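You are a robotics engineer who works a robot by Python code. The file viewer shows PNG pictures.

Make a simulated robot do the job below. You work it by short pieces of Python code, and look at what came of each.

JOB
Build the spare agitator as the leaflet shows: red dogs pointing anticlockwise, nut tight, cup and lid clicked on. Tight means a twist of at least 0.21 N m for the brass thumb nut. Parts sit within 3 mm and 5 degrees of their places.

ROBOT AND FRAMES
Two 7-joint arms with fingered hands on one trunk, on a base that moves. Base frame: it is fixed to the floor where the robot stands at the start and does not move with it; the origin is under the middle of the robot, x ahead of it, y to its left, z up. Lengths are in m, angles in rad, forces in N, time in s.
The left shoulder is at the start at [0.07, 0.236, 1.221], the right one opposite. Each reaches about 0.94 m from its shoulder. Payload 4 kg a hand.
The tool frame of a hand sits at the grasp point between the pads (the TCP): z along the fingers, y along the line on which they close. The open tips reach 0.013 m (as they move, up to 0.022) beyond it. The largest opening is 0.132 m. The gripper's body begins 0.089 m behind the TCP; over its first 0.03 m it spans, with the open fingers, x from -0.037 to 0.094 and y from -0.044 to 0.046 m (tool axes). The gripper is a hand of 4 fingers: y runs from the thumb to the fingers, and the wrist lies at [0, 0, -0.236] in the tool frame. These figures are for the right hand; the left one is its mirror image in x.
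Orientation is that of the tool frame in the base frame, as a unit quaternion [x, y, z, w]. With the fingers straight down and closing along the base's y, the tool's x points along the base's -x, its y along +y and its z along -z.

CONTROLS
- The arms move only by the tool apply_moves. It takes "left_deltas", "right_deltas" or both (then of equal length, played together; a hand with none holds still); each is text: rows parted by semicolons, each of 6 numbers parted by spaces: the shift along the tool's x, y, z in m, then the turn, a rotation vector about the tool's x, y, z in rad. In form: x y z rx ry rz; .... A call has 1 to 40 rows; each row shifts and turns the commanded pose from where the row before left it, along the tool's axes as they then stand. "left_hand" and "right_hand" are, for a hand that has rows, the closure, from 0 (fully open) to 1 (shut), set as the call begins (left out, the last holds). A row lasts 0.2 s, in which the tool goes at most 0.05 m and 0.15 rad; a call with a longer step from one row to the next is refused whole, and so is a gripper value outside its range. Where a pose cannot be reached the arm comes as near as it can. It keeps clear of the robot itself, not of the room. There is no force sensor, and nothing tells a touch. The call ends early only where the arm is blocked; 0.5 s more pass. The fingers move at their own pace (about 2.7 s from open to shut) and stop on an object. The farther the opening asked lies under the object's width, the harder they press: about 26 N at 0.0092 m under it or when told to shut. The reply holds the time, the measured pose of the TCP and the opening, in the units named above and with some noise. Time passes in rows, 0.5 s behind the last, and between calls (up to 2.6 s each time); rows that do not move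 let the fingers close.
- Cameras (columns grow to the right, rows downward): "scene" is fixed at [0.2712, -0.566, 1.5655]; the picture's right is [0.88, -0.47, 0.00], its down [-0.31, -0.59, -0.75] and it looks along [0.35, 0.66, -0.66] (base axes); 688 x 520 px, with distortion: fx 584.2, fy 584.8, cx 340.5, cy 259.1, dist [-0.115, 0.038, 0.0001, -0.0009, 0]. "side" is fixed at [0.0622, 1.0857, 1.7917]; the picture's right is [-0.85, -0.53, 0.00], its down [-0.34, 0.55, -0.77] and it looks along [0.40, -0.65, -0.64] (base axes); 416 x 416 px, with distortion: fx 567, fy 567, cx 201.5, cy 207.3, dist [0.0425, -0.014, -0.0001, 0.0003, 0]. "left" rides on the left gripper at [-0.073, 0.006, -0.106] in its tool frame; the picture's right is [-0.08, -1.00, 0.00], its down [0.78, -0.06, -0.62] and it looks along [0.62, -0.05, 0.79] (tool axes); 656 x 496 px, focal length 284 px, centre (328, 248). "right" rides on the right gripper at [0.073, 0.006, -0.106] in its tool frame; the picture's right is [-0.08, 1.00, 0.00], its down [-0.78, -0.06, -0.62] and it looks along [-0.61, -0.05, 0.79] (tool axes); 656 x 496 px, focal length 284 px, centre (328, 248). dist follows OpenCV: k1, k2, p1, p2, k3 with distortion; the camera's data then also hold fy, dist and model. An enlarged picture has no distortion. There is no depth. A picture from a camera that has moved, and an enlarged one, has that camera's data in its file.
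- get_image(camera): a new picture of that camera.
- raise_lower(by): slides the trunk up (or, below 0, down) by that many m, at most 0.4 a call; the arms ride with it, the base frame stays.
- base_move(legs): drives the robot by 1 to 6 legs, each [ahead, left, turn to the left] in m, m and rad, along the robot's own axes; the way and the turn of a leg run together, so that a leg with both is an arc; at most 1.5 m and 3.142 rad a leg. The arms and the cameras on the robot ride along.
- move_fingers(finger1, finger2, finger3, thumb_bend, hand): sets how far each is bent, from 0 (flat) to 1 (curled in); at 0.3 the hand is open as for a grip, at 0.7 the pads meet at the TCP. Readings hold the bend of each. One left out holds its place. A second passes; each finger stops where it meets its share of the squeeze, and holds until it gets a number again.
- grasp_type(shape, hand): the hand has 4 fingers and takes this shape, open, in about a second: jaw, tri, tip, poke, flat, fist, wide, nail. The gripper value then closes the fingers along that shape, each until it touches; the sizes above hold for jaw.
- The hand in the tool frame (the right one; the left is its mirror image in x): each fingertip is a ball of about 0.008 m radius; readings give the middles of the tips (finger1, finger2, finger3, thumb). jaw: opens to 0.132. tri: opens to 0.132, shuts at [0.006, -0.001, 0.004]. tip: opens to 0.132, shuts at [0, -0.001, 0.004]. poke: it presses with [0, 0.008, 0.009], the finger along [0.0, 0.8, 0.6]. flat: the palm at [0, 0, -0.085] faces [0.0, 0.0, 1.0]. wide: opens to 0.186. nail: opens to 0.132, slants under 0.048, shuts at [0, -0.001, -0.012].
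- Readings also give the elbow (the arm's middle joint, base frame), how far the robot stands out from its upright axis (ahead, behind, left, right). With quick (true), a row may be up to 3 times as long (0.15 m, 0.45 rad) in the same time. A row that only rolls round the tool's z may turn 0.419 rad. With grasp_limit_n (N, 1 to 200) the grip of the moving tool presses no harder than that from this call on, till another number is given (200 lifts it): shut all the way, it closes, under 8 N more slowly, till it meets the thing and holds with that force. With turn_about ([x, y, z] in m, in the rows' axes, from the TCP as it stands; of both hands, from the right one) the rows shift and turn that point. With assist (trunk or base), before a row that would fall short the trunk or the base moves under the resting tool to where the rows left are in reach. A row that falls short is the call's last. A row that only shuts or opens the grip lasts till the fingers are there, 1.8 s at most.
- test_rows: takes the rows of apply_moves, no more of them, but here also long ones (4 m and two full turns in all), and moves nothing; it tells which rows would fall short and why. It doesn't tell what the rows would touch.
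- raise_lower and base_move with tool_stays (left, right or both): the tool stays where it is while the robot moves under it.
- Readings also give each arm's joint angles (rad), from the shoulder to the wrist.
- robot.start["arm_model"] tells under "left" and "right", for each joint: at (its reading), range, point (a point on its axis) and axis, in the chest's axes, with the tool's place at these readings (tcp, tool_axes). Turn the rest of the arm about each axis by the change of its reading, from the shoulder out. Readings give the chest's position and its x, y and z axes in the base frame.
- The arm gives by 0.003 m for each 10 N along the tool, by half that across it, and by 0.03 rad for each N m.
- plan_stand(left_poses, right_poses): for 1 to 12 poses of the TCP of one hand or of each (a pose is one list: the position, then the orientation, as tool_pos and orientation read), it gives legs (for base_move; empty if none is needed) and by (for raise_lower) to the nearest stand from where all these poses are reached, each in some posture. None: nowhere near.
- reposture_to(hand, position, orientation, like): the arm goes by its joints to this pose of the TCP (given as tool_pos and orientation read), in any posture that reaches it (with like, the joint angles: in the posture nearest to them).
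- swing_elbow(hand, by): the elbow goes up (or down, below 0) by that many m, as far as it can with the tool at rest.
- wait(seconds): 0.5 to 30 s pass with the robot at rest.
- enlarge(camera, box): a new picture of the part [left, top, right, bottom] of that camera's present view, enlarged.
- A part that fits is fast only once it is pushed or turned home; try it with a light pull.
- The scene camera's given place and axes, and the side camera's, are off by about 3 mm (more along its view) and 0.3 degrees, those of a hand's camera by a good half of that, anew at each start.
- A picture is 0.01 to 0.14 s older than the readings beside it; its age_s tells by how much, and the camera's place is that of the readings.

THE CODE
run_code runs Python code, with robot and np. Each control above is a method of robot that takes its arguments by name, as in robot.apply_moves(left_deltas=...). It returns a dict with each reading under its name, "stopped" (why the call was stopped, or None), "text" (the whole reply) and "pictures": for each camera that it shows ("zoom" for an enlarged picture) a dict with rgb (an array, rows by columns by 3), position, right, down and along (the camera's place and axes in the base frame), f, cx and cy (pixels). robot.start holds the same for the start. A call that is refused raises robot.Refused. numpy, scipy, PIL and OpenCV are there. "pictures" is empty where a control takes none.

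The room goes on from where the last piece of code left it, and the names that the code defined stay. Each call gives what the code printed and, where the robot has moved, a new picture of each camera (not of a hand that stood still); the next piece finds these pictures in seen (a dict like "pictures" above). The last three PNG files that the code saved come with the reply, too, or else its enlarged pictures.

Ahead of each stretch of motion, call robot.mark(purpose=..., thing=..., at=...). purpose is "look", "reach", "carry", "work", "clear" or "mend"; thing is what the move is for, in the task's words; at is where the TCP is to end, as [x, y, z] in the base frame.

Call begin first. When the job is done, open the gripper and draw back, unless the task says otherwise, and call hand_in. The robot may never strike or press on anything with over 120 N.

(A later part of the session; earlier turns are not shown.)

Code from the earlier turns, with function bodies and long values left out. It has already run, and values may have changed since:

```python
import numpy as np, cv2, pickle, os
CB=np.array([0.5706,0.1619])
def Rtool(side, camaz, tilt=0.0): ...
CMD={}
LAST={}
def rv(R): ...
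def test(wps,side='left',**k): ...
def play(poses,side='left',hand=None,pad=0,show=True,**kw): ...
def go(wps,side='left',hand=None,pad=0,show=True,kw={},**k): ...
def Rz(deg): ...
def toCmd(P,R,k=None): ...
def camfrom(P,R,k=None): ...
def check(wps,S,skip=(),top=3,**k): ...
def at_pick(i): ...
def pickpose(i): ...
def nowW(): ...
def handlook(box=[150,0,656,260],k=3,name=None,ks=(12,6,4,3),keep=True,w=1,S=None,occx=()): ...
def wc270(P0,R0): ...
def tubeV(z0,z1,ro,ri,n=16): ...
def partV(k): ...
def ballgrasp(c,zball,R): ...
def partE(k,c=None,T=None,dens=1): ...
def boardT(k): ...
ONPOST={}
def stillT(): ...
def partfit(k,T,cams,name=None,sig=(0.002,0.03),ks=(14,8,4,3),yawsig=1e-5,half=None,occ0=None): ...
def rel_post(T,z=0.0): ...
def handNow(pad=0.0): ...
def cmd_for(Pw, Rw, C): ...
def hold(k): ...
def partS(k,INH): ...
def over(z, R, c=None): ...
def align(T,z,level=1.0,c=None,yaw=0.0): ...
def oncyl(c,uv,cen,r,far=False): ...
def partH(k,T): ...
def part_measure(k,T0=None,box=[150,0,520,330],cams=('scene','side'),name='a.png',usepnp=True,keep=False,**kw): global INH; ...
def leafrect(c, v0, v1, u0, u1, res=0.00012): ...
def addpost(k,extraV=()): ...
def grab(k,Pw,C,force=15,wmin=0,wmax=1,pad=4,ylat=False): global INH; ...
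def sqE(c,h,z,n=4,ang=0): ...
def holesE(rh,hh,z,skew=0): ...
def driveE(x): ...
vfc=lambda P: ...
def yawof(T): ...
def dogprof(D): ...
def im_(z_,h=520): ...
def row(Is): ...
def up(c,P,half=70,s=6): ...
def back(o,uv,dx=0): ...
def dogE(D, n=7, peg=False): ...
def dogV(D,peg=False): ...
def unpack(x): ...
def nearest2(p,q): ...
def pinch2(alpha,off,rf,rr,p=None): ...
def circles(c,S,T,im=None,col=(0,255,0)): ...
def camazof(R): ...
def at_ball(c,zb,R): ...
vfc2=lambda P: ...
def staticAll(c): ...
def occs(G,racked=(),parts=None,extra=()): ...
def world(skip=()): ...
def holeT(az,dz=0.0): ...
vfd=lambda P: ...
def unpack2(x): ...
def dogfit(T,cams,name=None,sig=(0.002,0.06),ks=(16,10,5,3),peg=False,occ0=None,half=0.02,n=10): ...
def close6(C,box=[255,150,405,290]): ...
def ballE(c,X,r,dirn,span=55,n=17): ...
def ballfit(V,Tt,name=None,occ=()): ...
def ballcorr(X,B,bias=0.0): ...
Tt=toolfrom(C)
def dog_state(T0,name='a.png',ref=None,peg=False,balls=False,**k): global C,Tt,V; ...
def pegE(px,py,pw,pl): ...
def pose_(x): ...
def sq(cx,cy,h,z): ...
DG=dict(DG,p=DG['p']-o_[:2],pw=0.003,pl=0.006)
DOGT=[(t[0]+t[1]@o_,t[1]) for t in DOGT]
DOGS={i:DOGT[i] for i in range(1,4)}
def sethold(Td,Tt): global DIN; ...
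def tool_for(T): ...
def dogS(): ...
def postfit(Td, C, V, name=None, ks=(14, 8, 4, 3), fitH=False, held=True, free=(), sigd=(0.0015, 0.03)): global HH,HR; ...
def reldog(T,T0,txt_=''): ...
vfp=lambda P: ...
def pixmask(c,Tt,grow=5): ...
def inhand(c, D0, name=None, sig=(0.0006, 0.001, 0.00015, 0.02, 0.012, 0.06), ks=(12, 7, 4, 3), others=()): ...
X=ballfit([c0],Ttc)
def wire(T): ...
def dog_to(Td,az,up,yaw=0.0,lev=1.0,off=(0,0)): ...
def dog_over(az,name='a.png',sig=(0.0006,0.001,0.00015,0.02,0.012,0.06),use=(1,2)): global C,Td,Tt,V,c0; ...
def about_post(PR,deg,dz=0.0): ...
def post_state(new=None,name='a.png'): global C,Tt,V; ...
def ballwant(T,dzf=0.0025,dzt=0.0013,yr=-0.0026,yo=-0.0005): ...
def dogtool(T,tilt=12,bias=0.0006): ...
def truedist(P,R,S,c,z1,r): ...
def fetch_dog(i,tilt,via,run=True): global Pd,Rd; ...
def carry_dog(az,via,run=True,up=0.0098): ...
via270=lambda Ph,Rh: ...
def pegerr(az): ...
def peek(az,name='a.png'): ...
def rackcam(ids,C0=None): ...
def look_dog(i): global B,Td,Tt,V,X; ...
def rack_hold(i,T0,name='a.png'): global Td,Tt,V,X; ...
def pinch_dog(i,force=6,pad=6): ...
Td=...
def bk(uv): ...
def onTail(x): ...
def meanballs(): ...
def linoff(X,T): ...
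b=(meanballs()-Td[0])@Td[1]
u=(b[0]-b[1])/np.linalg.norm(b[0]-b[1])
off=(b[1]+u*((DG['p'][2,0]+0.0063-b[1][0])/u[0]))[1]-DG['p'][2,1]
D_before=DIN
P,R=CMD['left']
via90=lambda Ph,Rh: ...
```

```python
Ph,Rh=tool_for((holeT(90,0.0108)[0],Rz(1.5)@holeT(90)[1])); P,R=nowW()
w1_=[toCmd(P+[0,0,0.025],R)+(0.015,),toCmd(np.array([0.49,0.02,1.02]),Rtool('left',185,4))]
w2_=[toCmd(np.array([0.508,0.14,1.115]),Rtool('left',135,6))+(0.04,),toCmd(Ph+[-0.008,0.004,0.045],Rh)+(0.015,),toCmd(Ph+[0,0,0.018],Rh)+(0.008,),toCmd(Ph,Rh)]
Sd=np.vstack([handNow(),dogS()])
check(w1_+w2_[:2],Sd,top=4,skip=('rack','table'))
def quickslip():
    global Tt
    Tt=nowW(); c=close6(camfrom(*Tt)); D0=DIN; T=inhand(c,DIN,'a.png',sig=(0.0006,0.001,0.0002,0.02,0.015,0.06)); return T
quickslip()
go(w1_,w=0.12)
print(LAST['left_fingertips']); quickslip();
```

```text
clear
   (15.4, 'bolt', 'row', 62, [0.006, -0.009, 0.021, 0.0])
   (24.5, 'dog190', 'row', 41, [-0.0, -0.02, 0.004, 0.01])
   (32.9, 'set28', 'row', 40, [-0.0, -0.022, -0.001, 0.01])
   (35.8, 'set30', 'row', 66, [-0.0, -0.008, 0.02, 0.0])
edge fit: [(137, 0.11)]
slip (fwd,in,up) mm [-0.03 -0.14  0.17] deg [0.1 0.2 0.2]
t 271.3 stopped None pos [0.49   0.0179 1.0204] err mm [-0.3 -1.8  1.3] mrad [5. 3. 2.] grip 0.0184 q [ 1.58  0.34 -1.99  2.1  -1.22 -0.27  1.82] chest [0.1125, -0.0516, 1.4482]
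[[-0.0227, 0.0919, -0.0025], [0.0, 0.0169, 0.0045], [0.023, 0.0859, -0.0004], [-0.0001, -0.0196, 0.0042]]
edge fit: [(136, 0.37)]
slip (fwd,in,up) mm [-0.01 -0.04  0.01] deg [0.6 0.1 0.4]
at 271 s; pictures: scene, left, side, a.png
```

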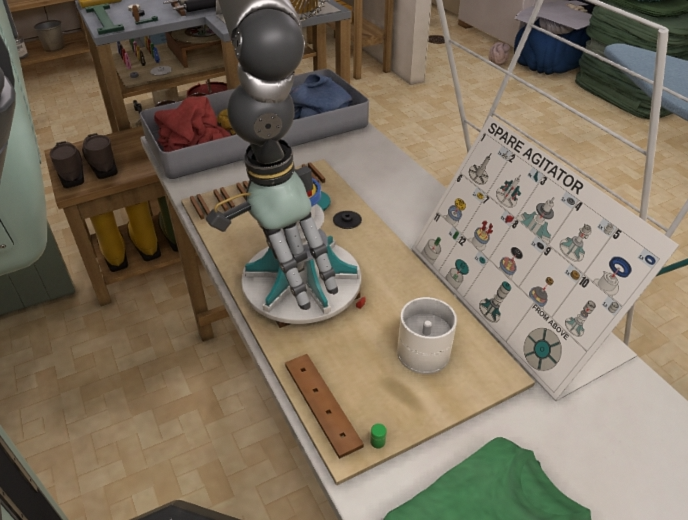

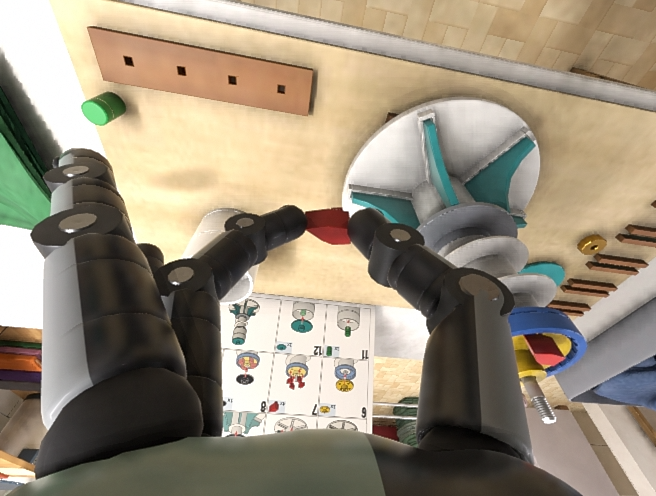

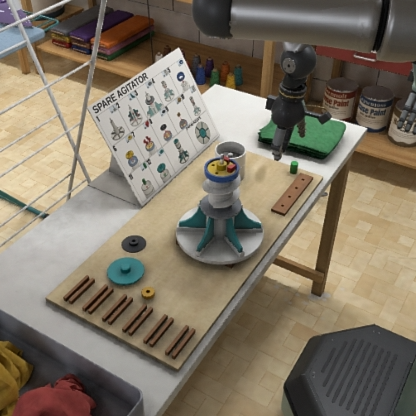

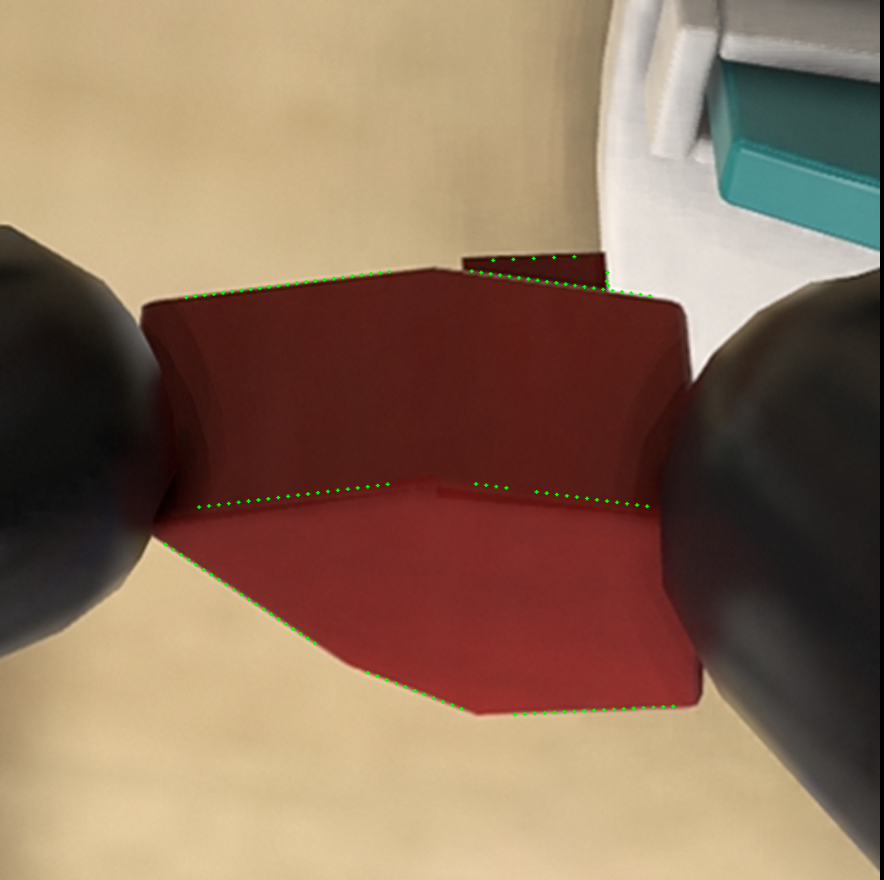

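```python
vf=lambda Q: 0.012 if np.linalg.norm(Q-Ph)<0.02 else 0.04
r=test(w2_,vf=vf,w=0.12); assert 'every row is in reach' in r['text']
go(w2_,vf=vf,w=0.12)
assert LAST['left_grip_width']>0.012
Td=dog_over(90,name=None,sig=(0.0006,0.001,0.0002,0.02,0.015,0.06)); peek(90)
```

```text
19 rows; every row is in reach
left fingertips at the last pose, as now bent (base frame): [[0.476, 0.22, 1.053], [0.549, 0.19, 1.048], [0.478, 0.174, 1.055], [0.584, 0.186, 1.05]]
t 275.4 stopped None pos [0.566  0.1889 1.0529] err mm [-0.2 -1.1  0.8] mrad [ 1. -1. -2.] grip 0.0184 q [ 1.79  0.89 -2.14  2.02 -1.05  0.01 -0.59] chest [0.1116, -0.0513, 1.4453]
edge fit: [(827, 0.6)]
pnp corr [-0.322   0.4359 -0.0772] [ 1.0745 -2.5127  3.3056] sd [0.08 0.1  0.11 0.33 0.32 0.38]
tool in W [0.5661 0.1898 1.0535] off cmd mm [ 0.  -0.4  0.5] mrad [ 2. -3.  2.]
edge fit: [(271, 0.57), (426, 0.47), (159, 0.2)]
ring [ 0.38 -1.03]
carrier [0.37 0.23] yaw -89.81 cam offs [ 0.1  0.2 -0.3 -1.   1.4  0.1 -0.  -0.3 -0.4  0.   0.1 -0.1]
  dog at 180 [0.01 0.2  0.  ] yaw in hole -2.8
  dog at 270 [-0.01 -0.3   0.  ] yaw in hole 2.1
edge fit: [(154, 0.45), (167, 0.52), (121, 0.18)]
slip (fwd,in,up) mm [ 0.06  0.79 -0.22] deg [-2.7  0.5  0.8]
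rel hole foot (fwd,inward,up) mm [-0.22  0.56 10.76] peg end [-0.27  0.27  4.76] roll,pitch,yaw deg [-2.8  0.6  2.2] sd [0.07 0.04 0.04 3.37 4.93 6.3 ]
at 275 s; pictures: scene, left, side, a.png
```

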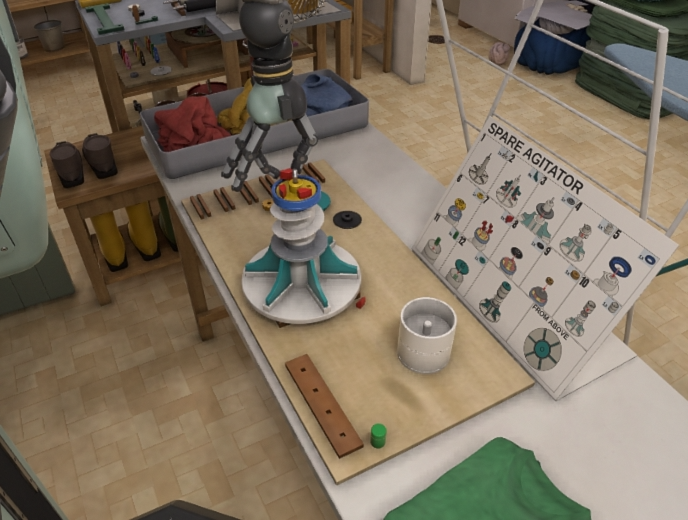

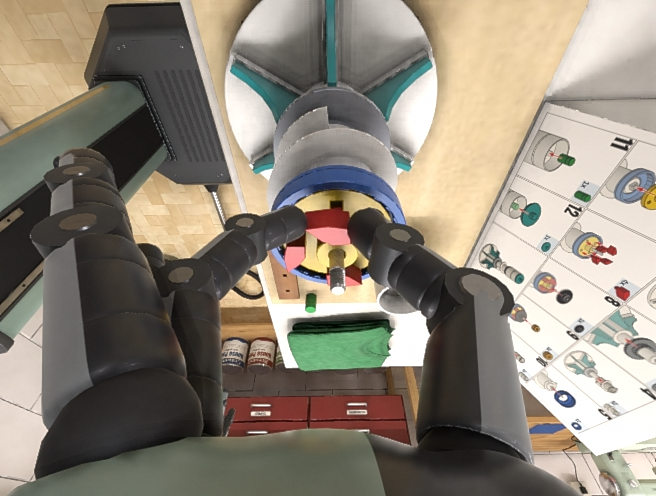

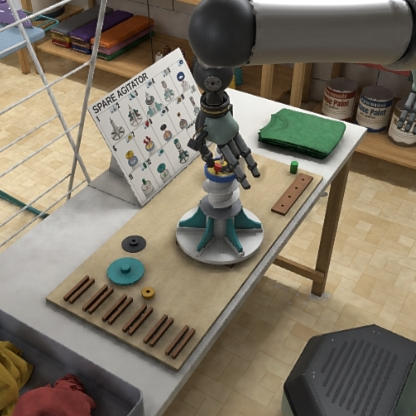

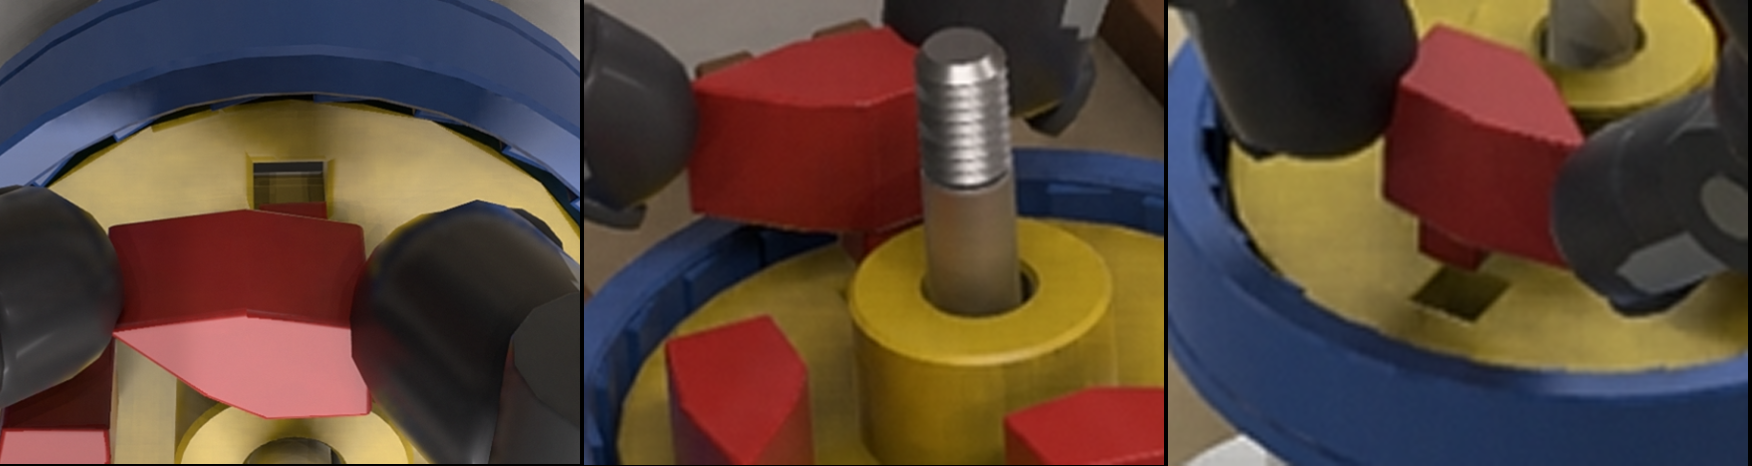

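```python
play([dog_to(Td,90,0.0028,yaw=1.2,lev=0.5),dog_to(Td,90,0.001,yaw=1.2,lev=0.8)])
SG=(0.0006,0.001,0.0004,0.03,0.02,0.06)
Td=dog_over(90,name=None,sig=SG); e=pegerr(90)
if np.abs(e[:2]).max()<0.00055 and e[2]>0.0002:
    play([dog_to(Td,90,z,yaw=1.0,lev=0.0) for z in (min(e[2],0.0005),-0.0006,-0.002)])
    Td=dog_over(90,name=None,sig=SG)
peek(90)
```

```text
t 276.2 stopped None pos [0.5656 0.1908 1.0506] err mm [-0.6 -0.4  2.5] mrad [7. 4. 3.] grip 0.0184 q [ 1.78  0.91 -2.14  2.   -1.03  0.04 -0.64] chest [0.1117, -0.0513, 1.4453]
edge fit: [(830, 0.59)]
pnp corr [-0.2494  0.187  -1.0599] [-0.2126  0.5067  0.7218] sd [0.08 0.1  0.1  0.35 0.31 0.38]
tool in W [0.5653 0.1912 1.05  ] off cmd mm [-0.7 -0.1  1. ] mrad [4.4 3.4 2.6]
edge fit: [(272, 0.58), (413, 0.41), (135, 0.34)]
ring [ 0.3  -1.04]
carrier [0.37 0.25] yaw -89.93 cam offs [ 0.1  0.1 -0.3 -0.9  1.3 -0.3 -0.  -0.2 -0.4  0.   0.1 -0.1]
  dog at 180 [0.07 0.19 0.  ] yaw in hole -2.6
  dog at 270 [ 0.03 -0.3   0.  ] yaw in hole 2.1
edge fit: [(153, 0.43), (143, 0.38), (120, 0.32)]
slip (fwd,in,up) mm [ 0.01 -0.12  0.14] deg [0.  0.1 0.2]
rel hole foot (fwd,inward,up) mm [ 0.88 -0.21  7.56] peg end [ 0.9  -0.28  1.56] roll,pitch,yaw deg [-0.7 -0.2  1.5] sd [0.07 0.04 0.05 3.39 4.98 6.66]
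at 276 s; pictures: scene, left, side, a.png
```

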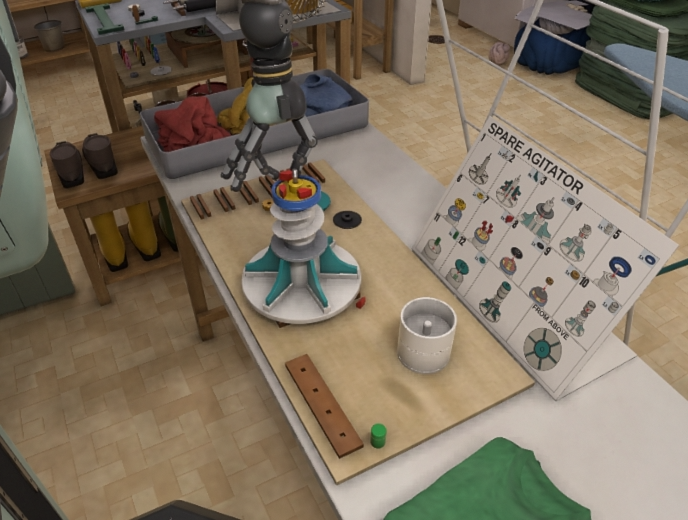

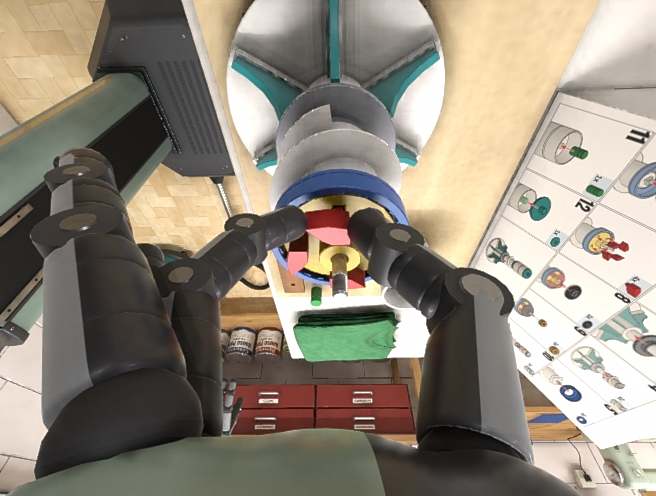

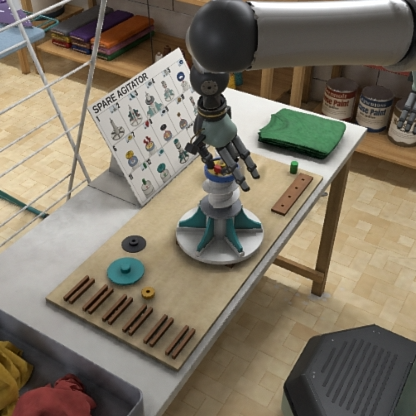

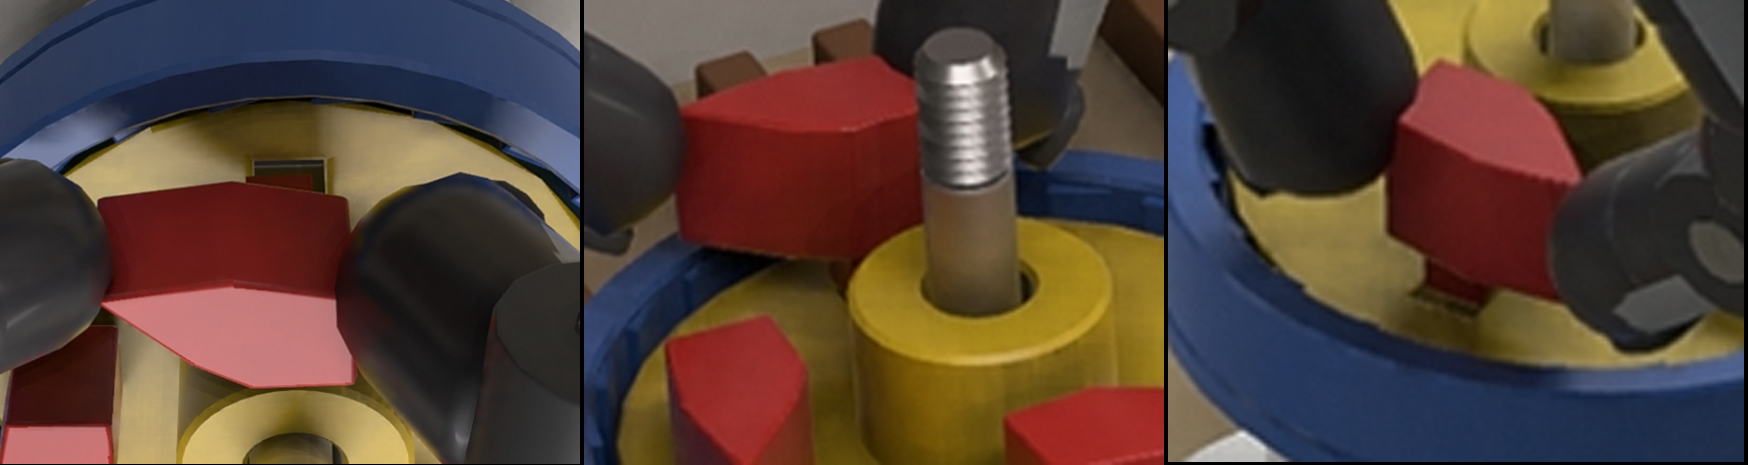

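```python
e=pegerr(90)
play([dog_to(Td,90,0.0009,yaw=1.3,lev=0.0,off=e[:2]*0.2)],pad=1)
Td=dog_over(90,name=None,sig=SG); e=pegerr(90)
if np.abs(e[:2]).max()<0.00045 and e[2]>0.0001:
    play([dog_to(Td,90,z,yaw=1.2,lev=0.0,off=e[:2]*0.3) for z in (min(e[2],0.0004),-0.0006,-0.002)])
    Td=dog_over(90,name=None,sig=SG)
peek(90)
```

```text
t 276.8 stopped None pos [0.567  0.1889 1.0495] err mm [ 0.  -2.1  2.1] mrad [7. 4. 7.] grip 0.0184 q [ 1.78  0.91 -2.14  1.99 -1.03  0.04 -0.64] chest [0.1117, -0.0514, 1.4453]
edge fit: [(759, 0.57)]
pnp corr [-0.586   0.7395 -1.1281] [ 0.1008 -0.3264  2.2802] sd [0.08 0.1  0.1  0.35 0.32 0.39]
tool in W [0.5665 0.1902 1.0488] off cmd mm [-0.3 -0.9  0.5] mrad [4.7 2.6 7.2]
edge fit: [(265, 0.53), (401, 0.46), (134, 0.32)]
ring [ 0.32 -1.04]
carrier [0.36 0.26] yaw -90.2 cam offs [ 0.1  0.1 -0.1 -0.5  1.1  0.2 -0.  -0.3 -0.4  0.1  0.1 -0.1]
  dog at 180 [0.22 0.19 0.  ] yaw in hole -2.4
  dog at 270 [ 0.15 -0.33  0.  ] yaw in hole 2.4
edge fit: [(142, 0.43), (139, 0.61), (122, 0.33)]
slip (fwd,in,up) mm [-0.1   0.13 -0.15] deg [-0.3 -0.4 -0.8]
rel hole foot (fwd,inward,up) mm [-0.17  0.83  6.37] peg end [-0.11  0.72  0.37] roll,pitch,yaw deg [-1.1 -0.5  1.1] sd [0.08 0.05 0.05 3.48 5.35 7.03]
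at 277 s; pictures: scene, side, a.png
```

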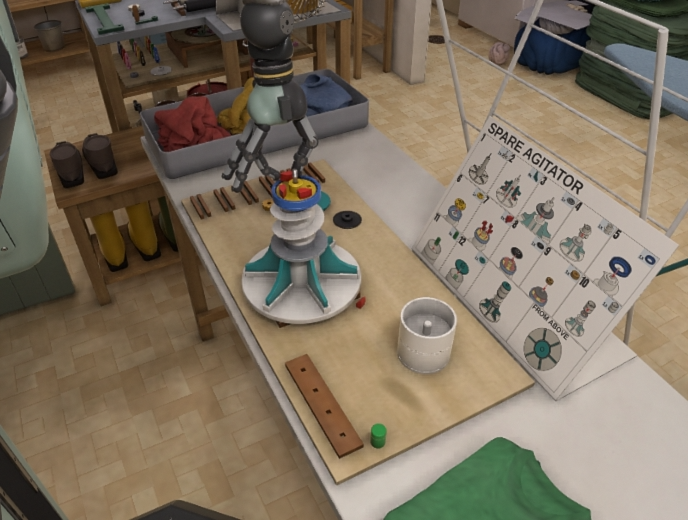

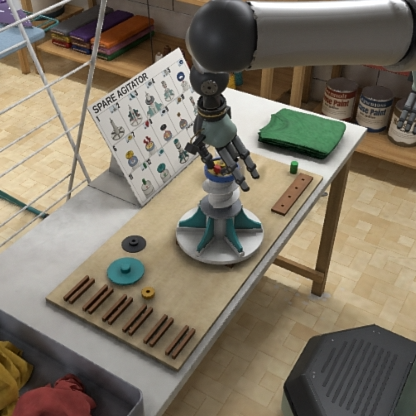

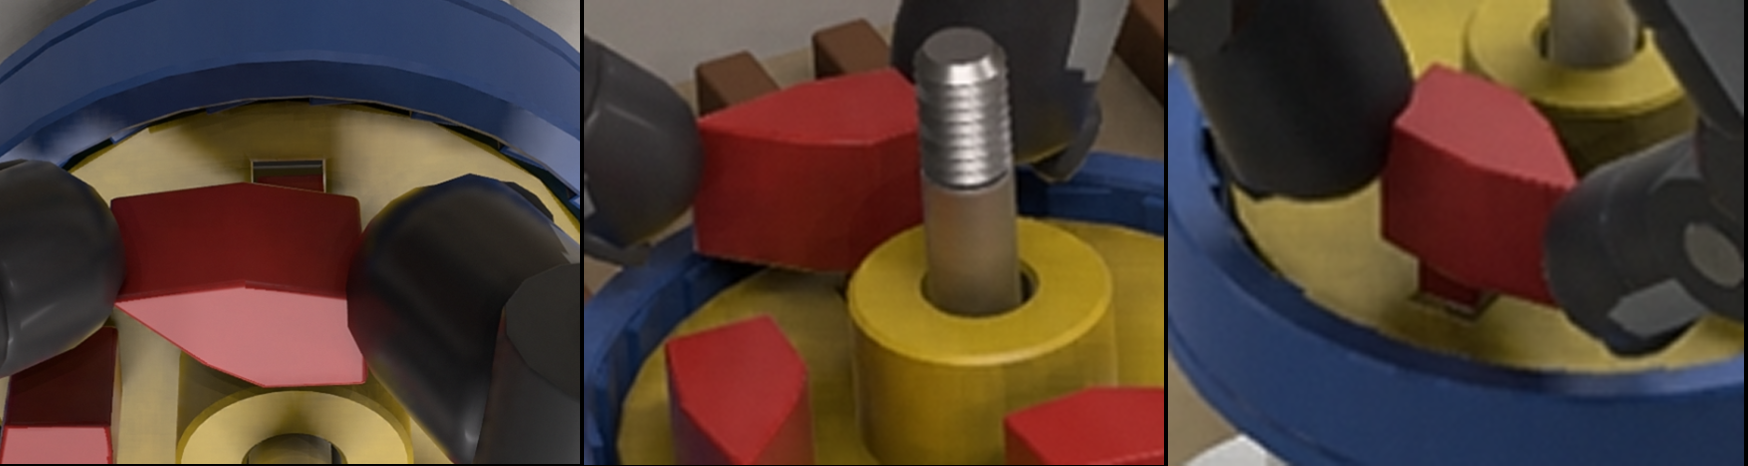

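```python
e=pegerr(90)
play([dog_to(Td,90,z,yaw=1.2,lev=0.0,off=e[:2]*0.2) for z in (0.0003,-0.0007)])
Td=dog_over(90,name=None,sig=SG); e=pegerr(90)
if e[2]<-0.0004 and np.abs(e[:2]).max()<0.0005:
    play([dog_to(Td,90,z,yaw=1.2,lev=0.0,off=e[:2]*0.5) for z in (-0.0022,-0.0036,-0.0043)])
    Td=dog_over(90,name=None,sig=SG)
peek(90)
```

```text
t 277.5 stopped None pos [0.5666 0.191  1.0482] err mm [-0.3 -0.5  1.8] mrad [7. 4. 5.] grip 0.0184 q [ 1.78  0.91 -2.14  1.99 -1.03  0.04 -0.64] chest [0.1115, -0.0512, 1.4453]
edge fit: [(813, 0.62)]
pnp corr [-0.5911  0.3518 -0.5545] [-0.0966 -0.5342  2.1106] sd [0.08 0.11 0.1  0.36 0.32 0.39]
tool in W [0.5661 0.1916 1.0482] off cmd mm [-0.6 -0.1  0.9] mrad [4.5 2.4 5.9]
edge fit: [(276, 0.68), (404, 0.45), (117, 0.32)]
ring [ 0.41 -0.79]
carrier [ 0.31 -0.17] yaw -90.35 cam offs [ 0.2  0.9 -0.2 -4.2  2.9  0.7 -0.1 -0.3 -0.4  0.2  0.3 -0.2]
  dog at 180 [0.02 0.15 0.  ] yaw in hole -2.3
  dog at 270 [0.24 0.08 0.  ] yaw in hole 2.7
edge fit: [(147, 0.32), (149, 0.47), (118, 0.17)]
slip (fwd,in,up) mm [-0.15  0.34 -0.34] deg [0.3 0.5 0.1]
rel hole foot (fwd,inward,up) mm [-0.01 -0.97  5.67] peg end [ 0.   -1.04 -0.33] roll,pitch,yaw deg [-0.6 -0.1  1.4] sd [0.06 0.05 0.05 3.44 4.7  5.52]
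at 278 s; pictures: scene, side, a.png
```

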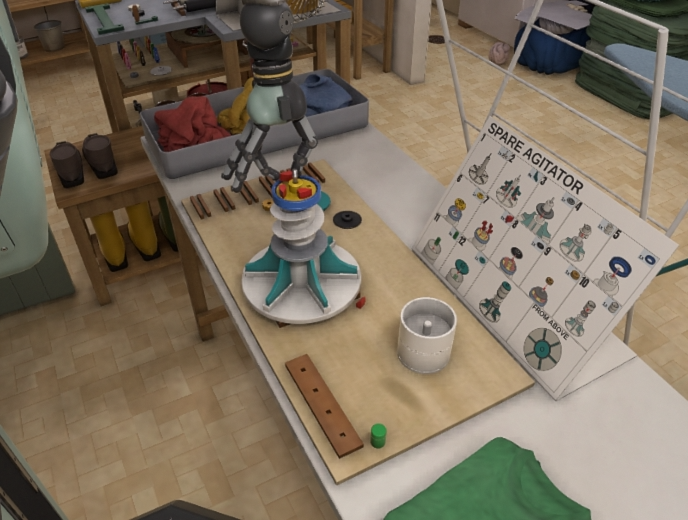

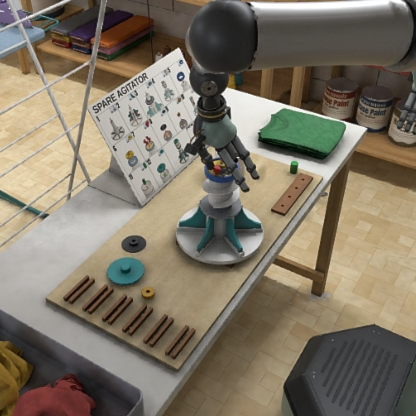

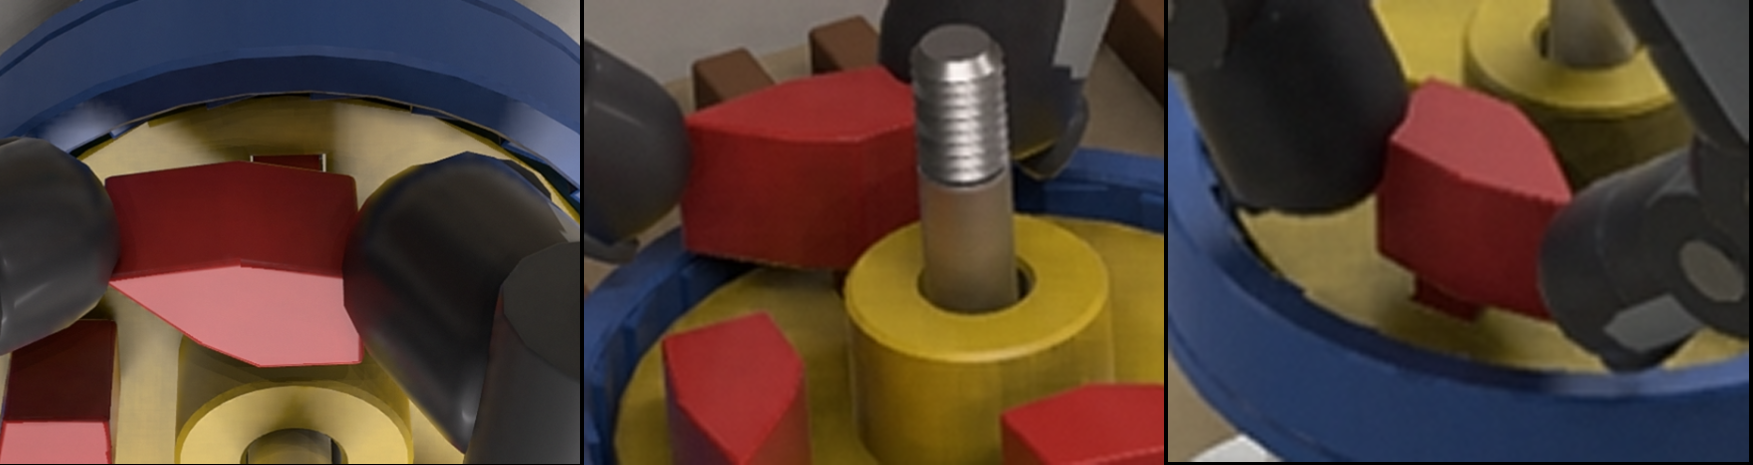

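```python
ONPOST['yellow']=(np.r_[CB+[0.00036,0.00024],1.020],Rz(-90.05))
P,R=CMD['left']
play([(P+[0,-0.00012,0.0001],R),(P+[0,-0.00015,-0.0004],R)])
Td=dog_over(90,name=None,sig=SG); e=pegerr(90)
peek(90)
```

```text
t 278.2 stopped None pos [0.5668 0.1905 1.048 ] err mm [-0.1 -0.9  2. ] mrad [7. 4. 5.] grip 0.0184 q [ 1.78  0.91 -2.14  1.99 -1.02  0.04 -0.64] chest [0.1116, -0.0513, 1.4453]
edge fit: [(793, 0.67)]
pnp corr [-0.2526  0.2735 -0.9386] [-0.2155 -0.4155  1.9617] sd [0.08 0.11 0.1  0.38 0.32 0.39]
tool in W [0.5666 0.1911 1.0476] off cmd mm [-0.1 -0.5  0.7] mrad [4.4 2.5 5.7]
edge fit: [(257, 0.51), (391, 0.44), (118, 0.28)]
ring [ 0.3  -1.07]
carrier [0.36 0.21] yaw -90.93 cam offs [ 0.1 -0.  -0.4 -1.6  1.   0.3 -0.  -0.3 -0.5  0.1  0.2 -0.1]
  dog at 180 [0.49 0.21 0.  ] yaw in hole -1.7
  dog at 270 [ 0.45 -0.27  0.  ] yaw in hole 3.0
edge fit: [(144, 0.58), (139, 0.51), (121, 0.24)]
slip (fwd,in,up) mm [ 0.01 -0.43  0.45] deg [ 0.1 -0.7 -0.3]
rel hole foot (fwd,inward,up) mm [-0.11  0.17  5.05] peg end [-0.03  0.11 -0.95] roll,pitch,yaw deg [-0.6 -0.7  1.6] sd [0.07 0.05 0.05 3.64 5.34 6.5 ]
at 278 s; pictures: scene, side, a.png
```

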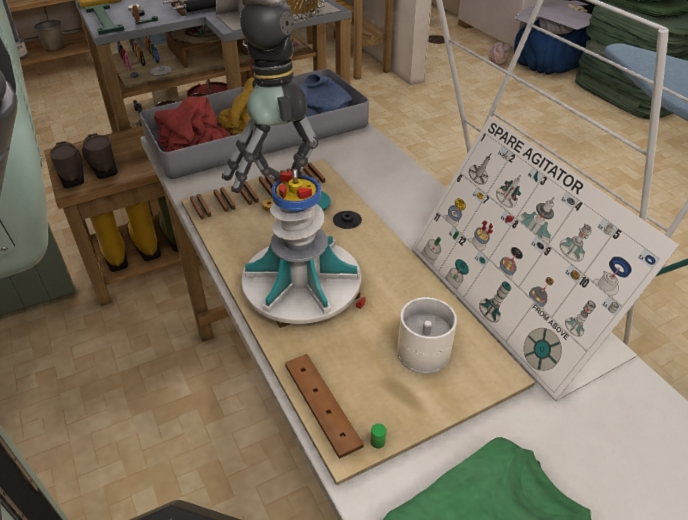

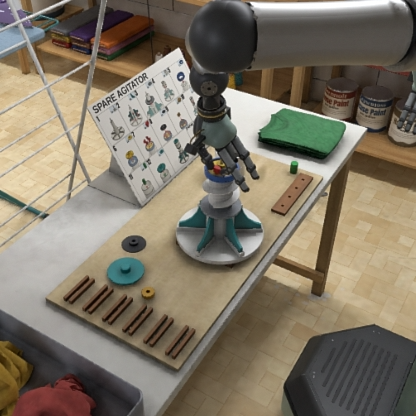

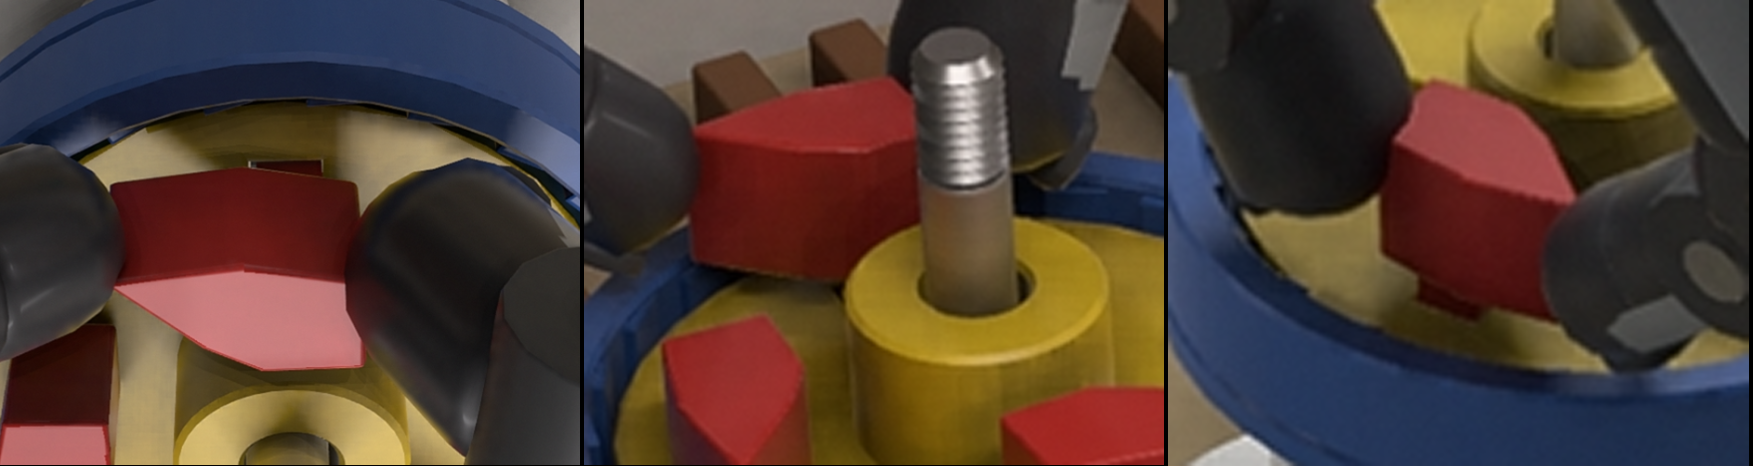

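```python
P,R=CMD['left']
play([(P+[0,0,z],R) for z in (-0.0013,-0.0025,-0.0033)],hand=1.0,grasp_limit_n=2)
ONPOST['yellow']=(np.r_[CB+[0.00036,0.00024],1.020],Rz(-90.05))
Td=dog_over(90,name=None,sig=SG); e=pegerr(90)
peek(90)
```

```text
t 279.3 stopped None pos [0.5658 0.1907 1.0445] err mm [-1.1 -0.7  1.8] mrad [8. 3. 6.] grip 0.0193 q [ 1.77  0.9  -2.14  1.98 -1.02  0.04 -0.65] chest [0.1122, -0.0497, 1.4444]
edge fit: [(785, 0.65)]
pnp corr [0.7755 0.2473 0.0029] [0.6808 0.946  1.2603] sd [0.09 0.12 0.1  0.39 0.32 0.39]
tool in W [0.5667 0.1913 1.045 ] off cmd mm [-0.  -0.2  1.4] mrad [6.2 2.8 5.1]
edge fit: [(274, 0.59), (383, 0.39), (100, 0.35)]
ring [ 0.46 -0.78]
carrier [ 0.09 -0.38] yaw -92.23 cam offs [-0.2  1.1 -0.3 -3.6  1.6  2.2 -0.  -0.3 -0.5  0.1  0.1 -0.1]
  dog at 180 [-0.24  0.19  0.  ] yaw in hole -2.5
  dog at 270 [0.26 0.29 0.  ] yaw in hole 2.5
edge fit: [(147, 0.26), (141, 0.41), (112, 0.21)]
slip (fwd,in,up) mm [ 0.22  0.54 -0.57] deg [0.7 2.8 0.3]
rel hole foot (fwd,inward,up) mm [-0.01 -0.9   2.46] peg end [-0.22 -0.89 -3.54] roll,pitch,yaw deg [0.1 2.  3.3] sd [0.05 0.04 0.05 3.33 6.26 6.34]
at 279 s; pictures: scene, side, a.png
```

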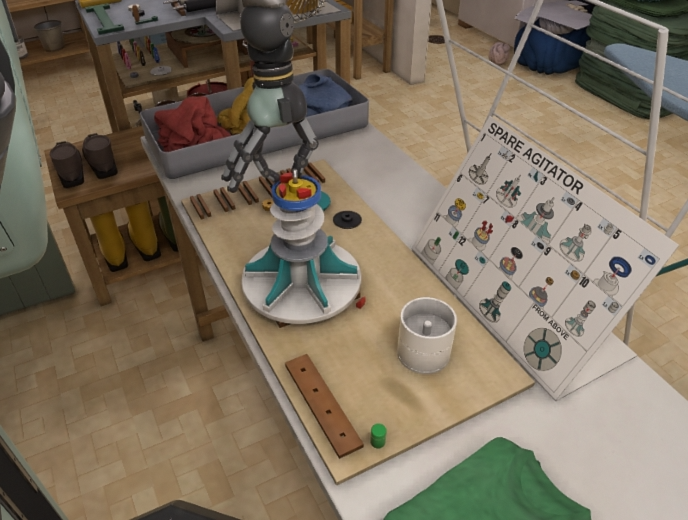

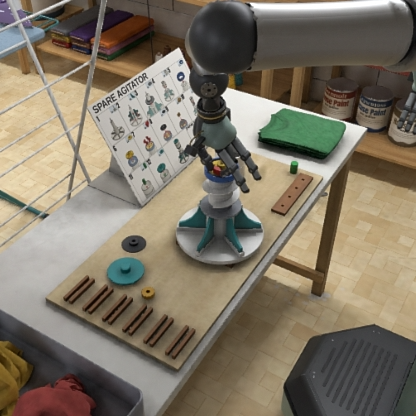

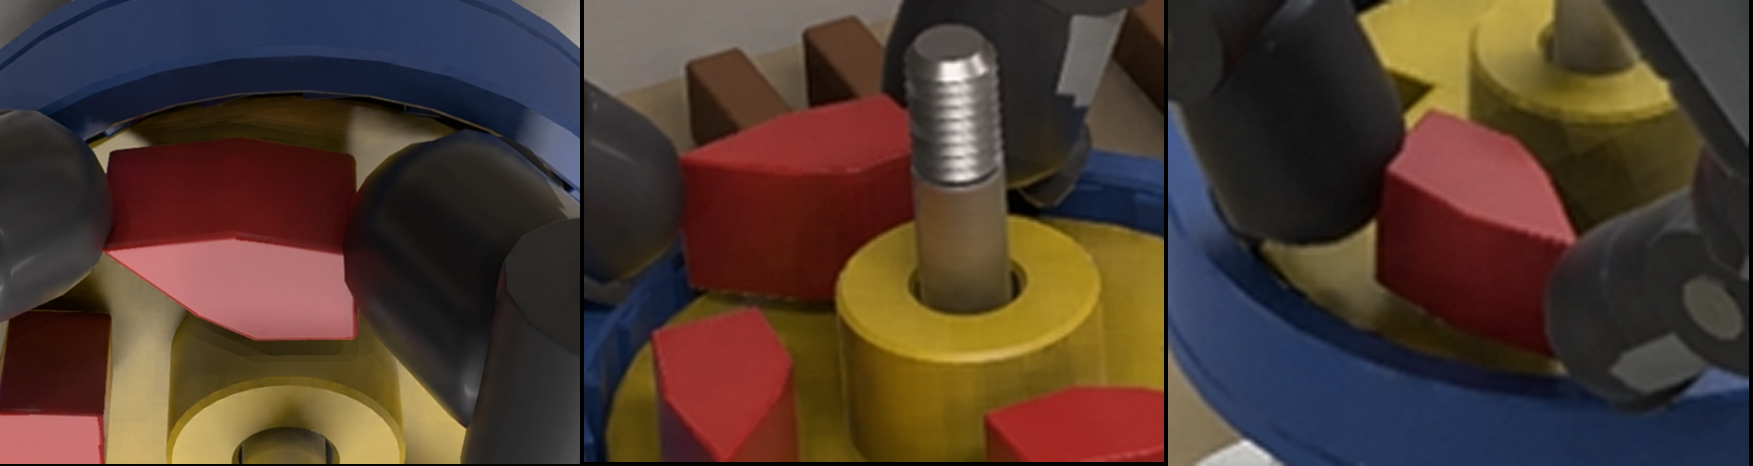

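```python
P,R=CMD['left']; P=P+[-0.0004,0,-0.0002]
play([(P,R)])
robot.mark(purpose='clear',thing='red dog',at=(P+[0,0,0.02]).tolist())
play([(P,R),(P,R),(P+[0,0,0.001],R),(P+[0,0,0.007],R),(P+[0,0,0.02],R)],hand=0.81)
ONPOST['yellow']=(np.r_[CB+[0.0002,0.0001],1.020],Rz(-91))
for a,y_ in ((180,-2.4),(270,2.4)): DOGS[10+a]=(holeT(a)[0],Rz(y_)@holeT(a)[1])
post_state(90)
```

```text
t 279.7 stopped None pos [0.5656 0.1907 1.0445] err mm [-0.9 -0.7  2. ] mrad [7. 4. 5.] grip 0.0193 q [ 1.77  0.91 -2.14  1.99 -1.02  0.03 -0.65] chest [0.1126, -0.0498, 1.4443]
t 281.9 stopped None pos [0.5664 0.1906 1.0633] err mm [-0.1 -0.8  0.8] mrad [8. 3. 6.] grip 0.0247 q [ 1.8   0.92 -2.12  2.01 -1.06  0.06 -0.63] chest [0.1124, -0.0498, 1.4443]
edge fit: [(908, 0.77)]
pnp corr [-0.4794  0.59    0.1716] [-0.6051  0.9372  1.8537] sd [0.09 0.11 0.11 0.35 0.33 0.4 ]
tool in W [0.5659 0.1915 1.0643] off cmd mm [-0.4 -0.1  0.9] mrad [4.9 2.8 5.7]
edge fit: [(261, 0.42), (389, 0.46), (200, 0.3)]
ring [ 0.47 -1.07]
carrier [-0.    0.19] yaw -92.52 cam offs [-0.1  0.2 -0.6 -3.2  1.1 -0.4 -0.  -0.3 -0.5  0.1  0.1 -0.1]
  dog at 180 [0.51 0.29 0.  ] yaw in hole -1.7
  dog at 270 [ 0.51 -0.2   0.  ] yaw in hole 3.3
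  dog at 90 [0.65 0.09 0.  ] yaw in hole 4.1
edge fit: [(114, 0.52), (72, 0.29), (102, 0.33)]
new dog foot (fwd,inward,up) mm [ 0.51 -0.25  0.18] peg end [ 0.45 -0.47 -5.82] roll,pitch,yaw deg [-2.1  0.7  5. ] sd [0.03 0.05 0.07 5.24 5.43 5.61]
at 282 s; pictures: scene, left, side, a.png, b.png
```

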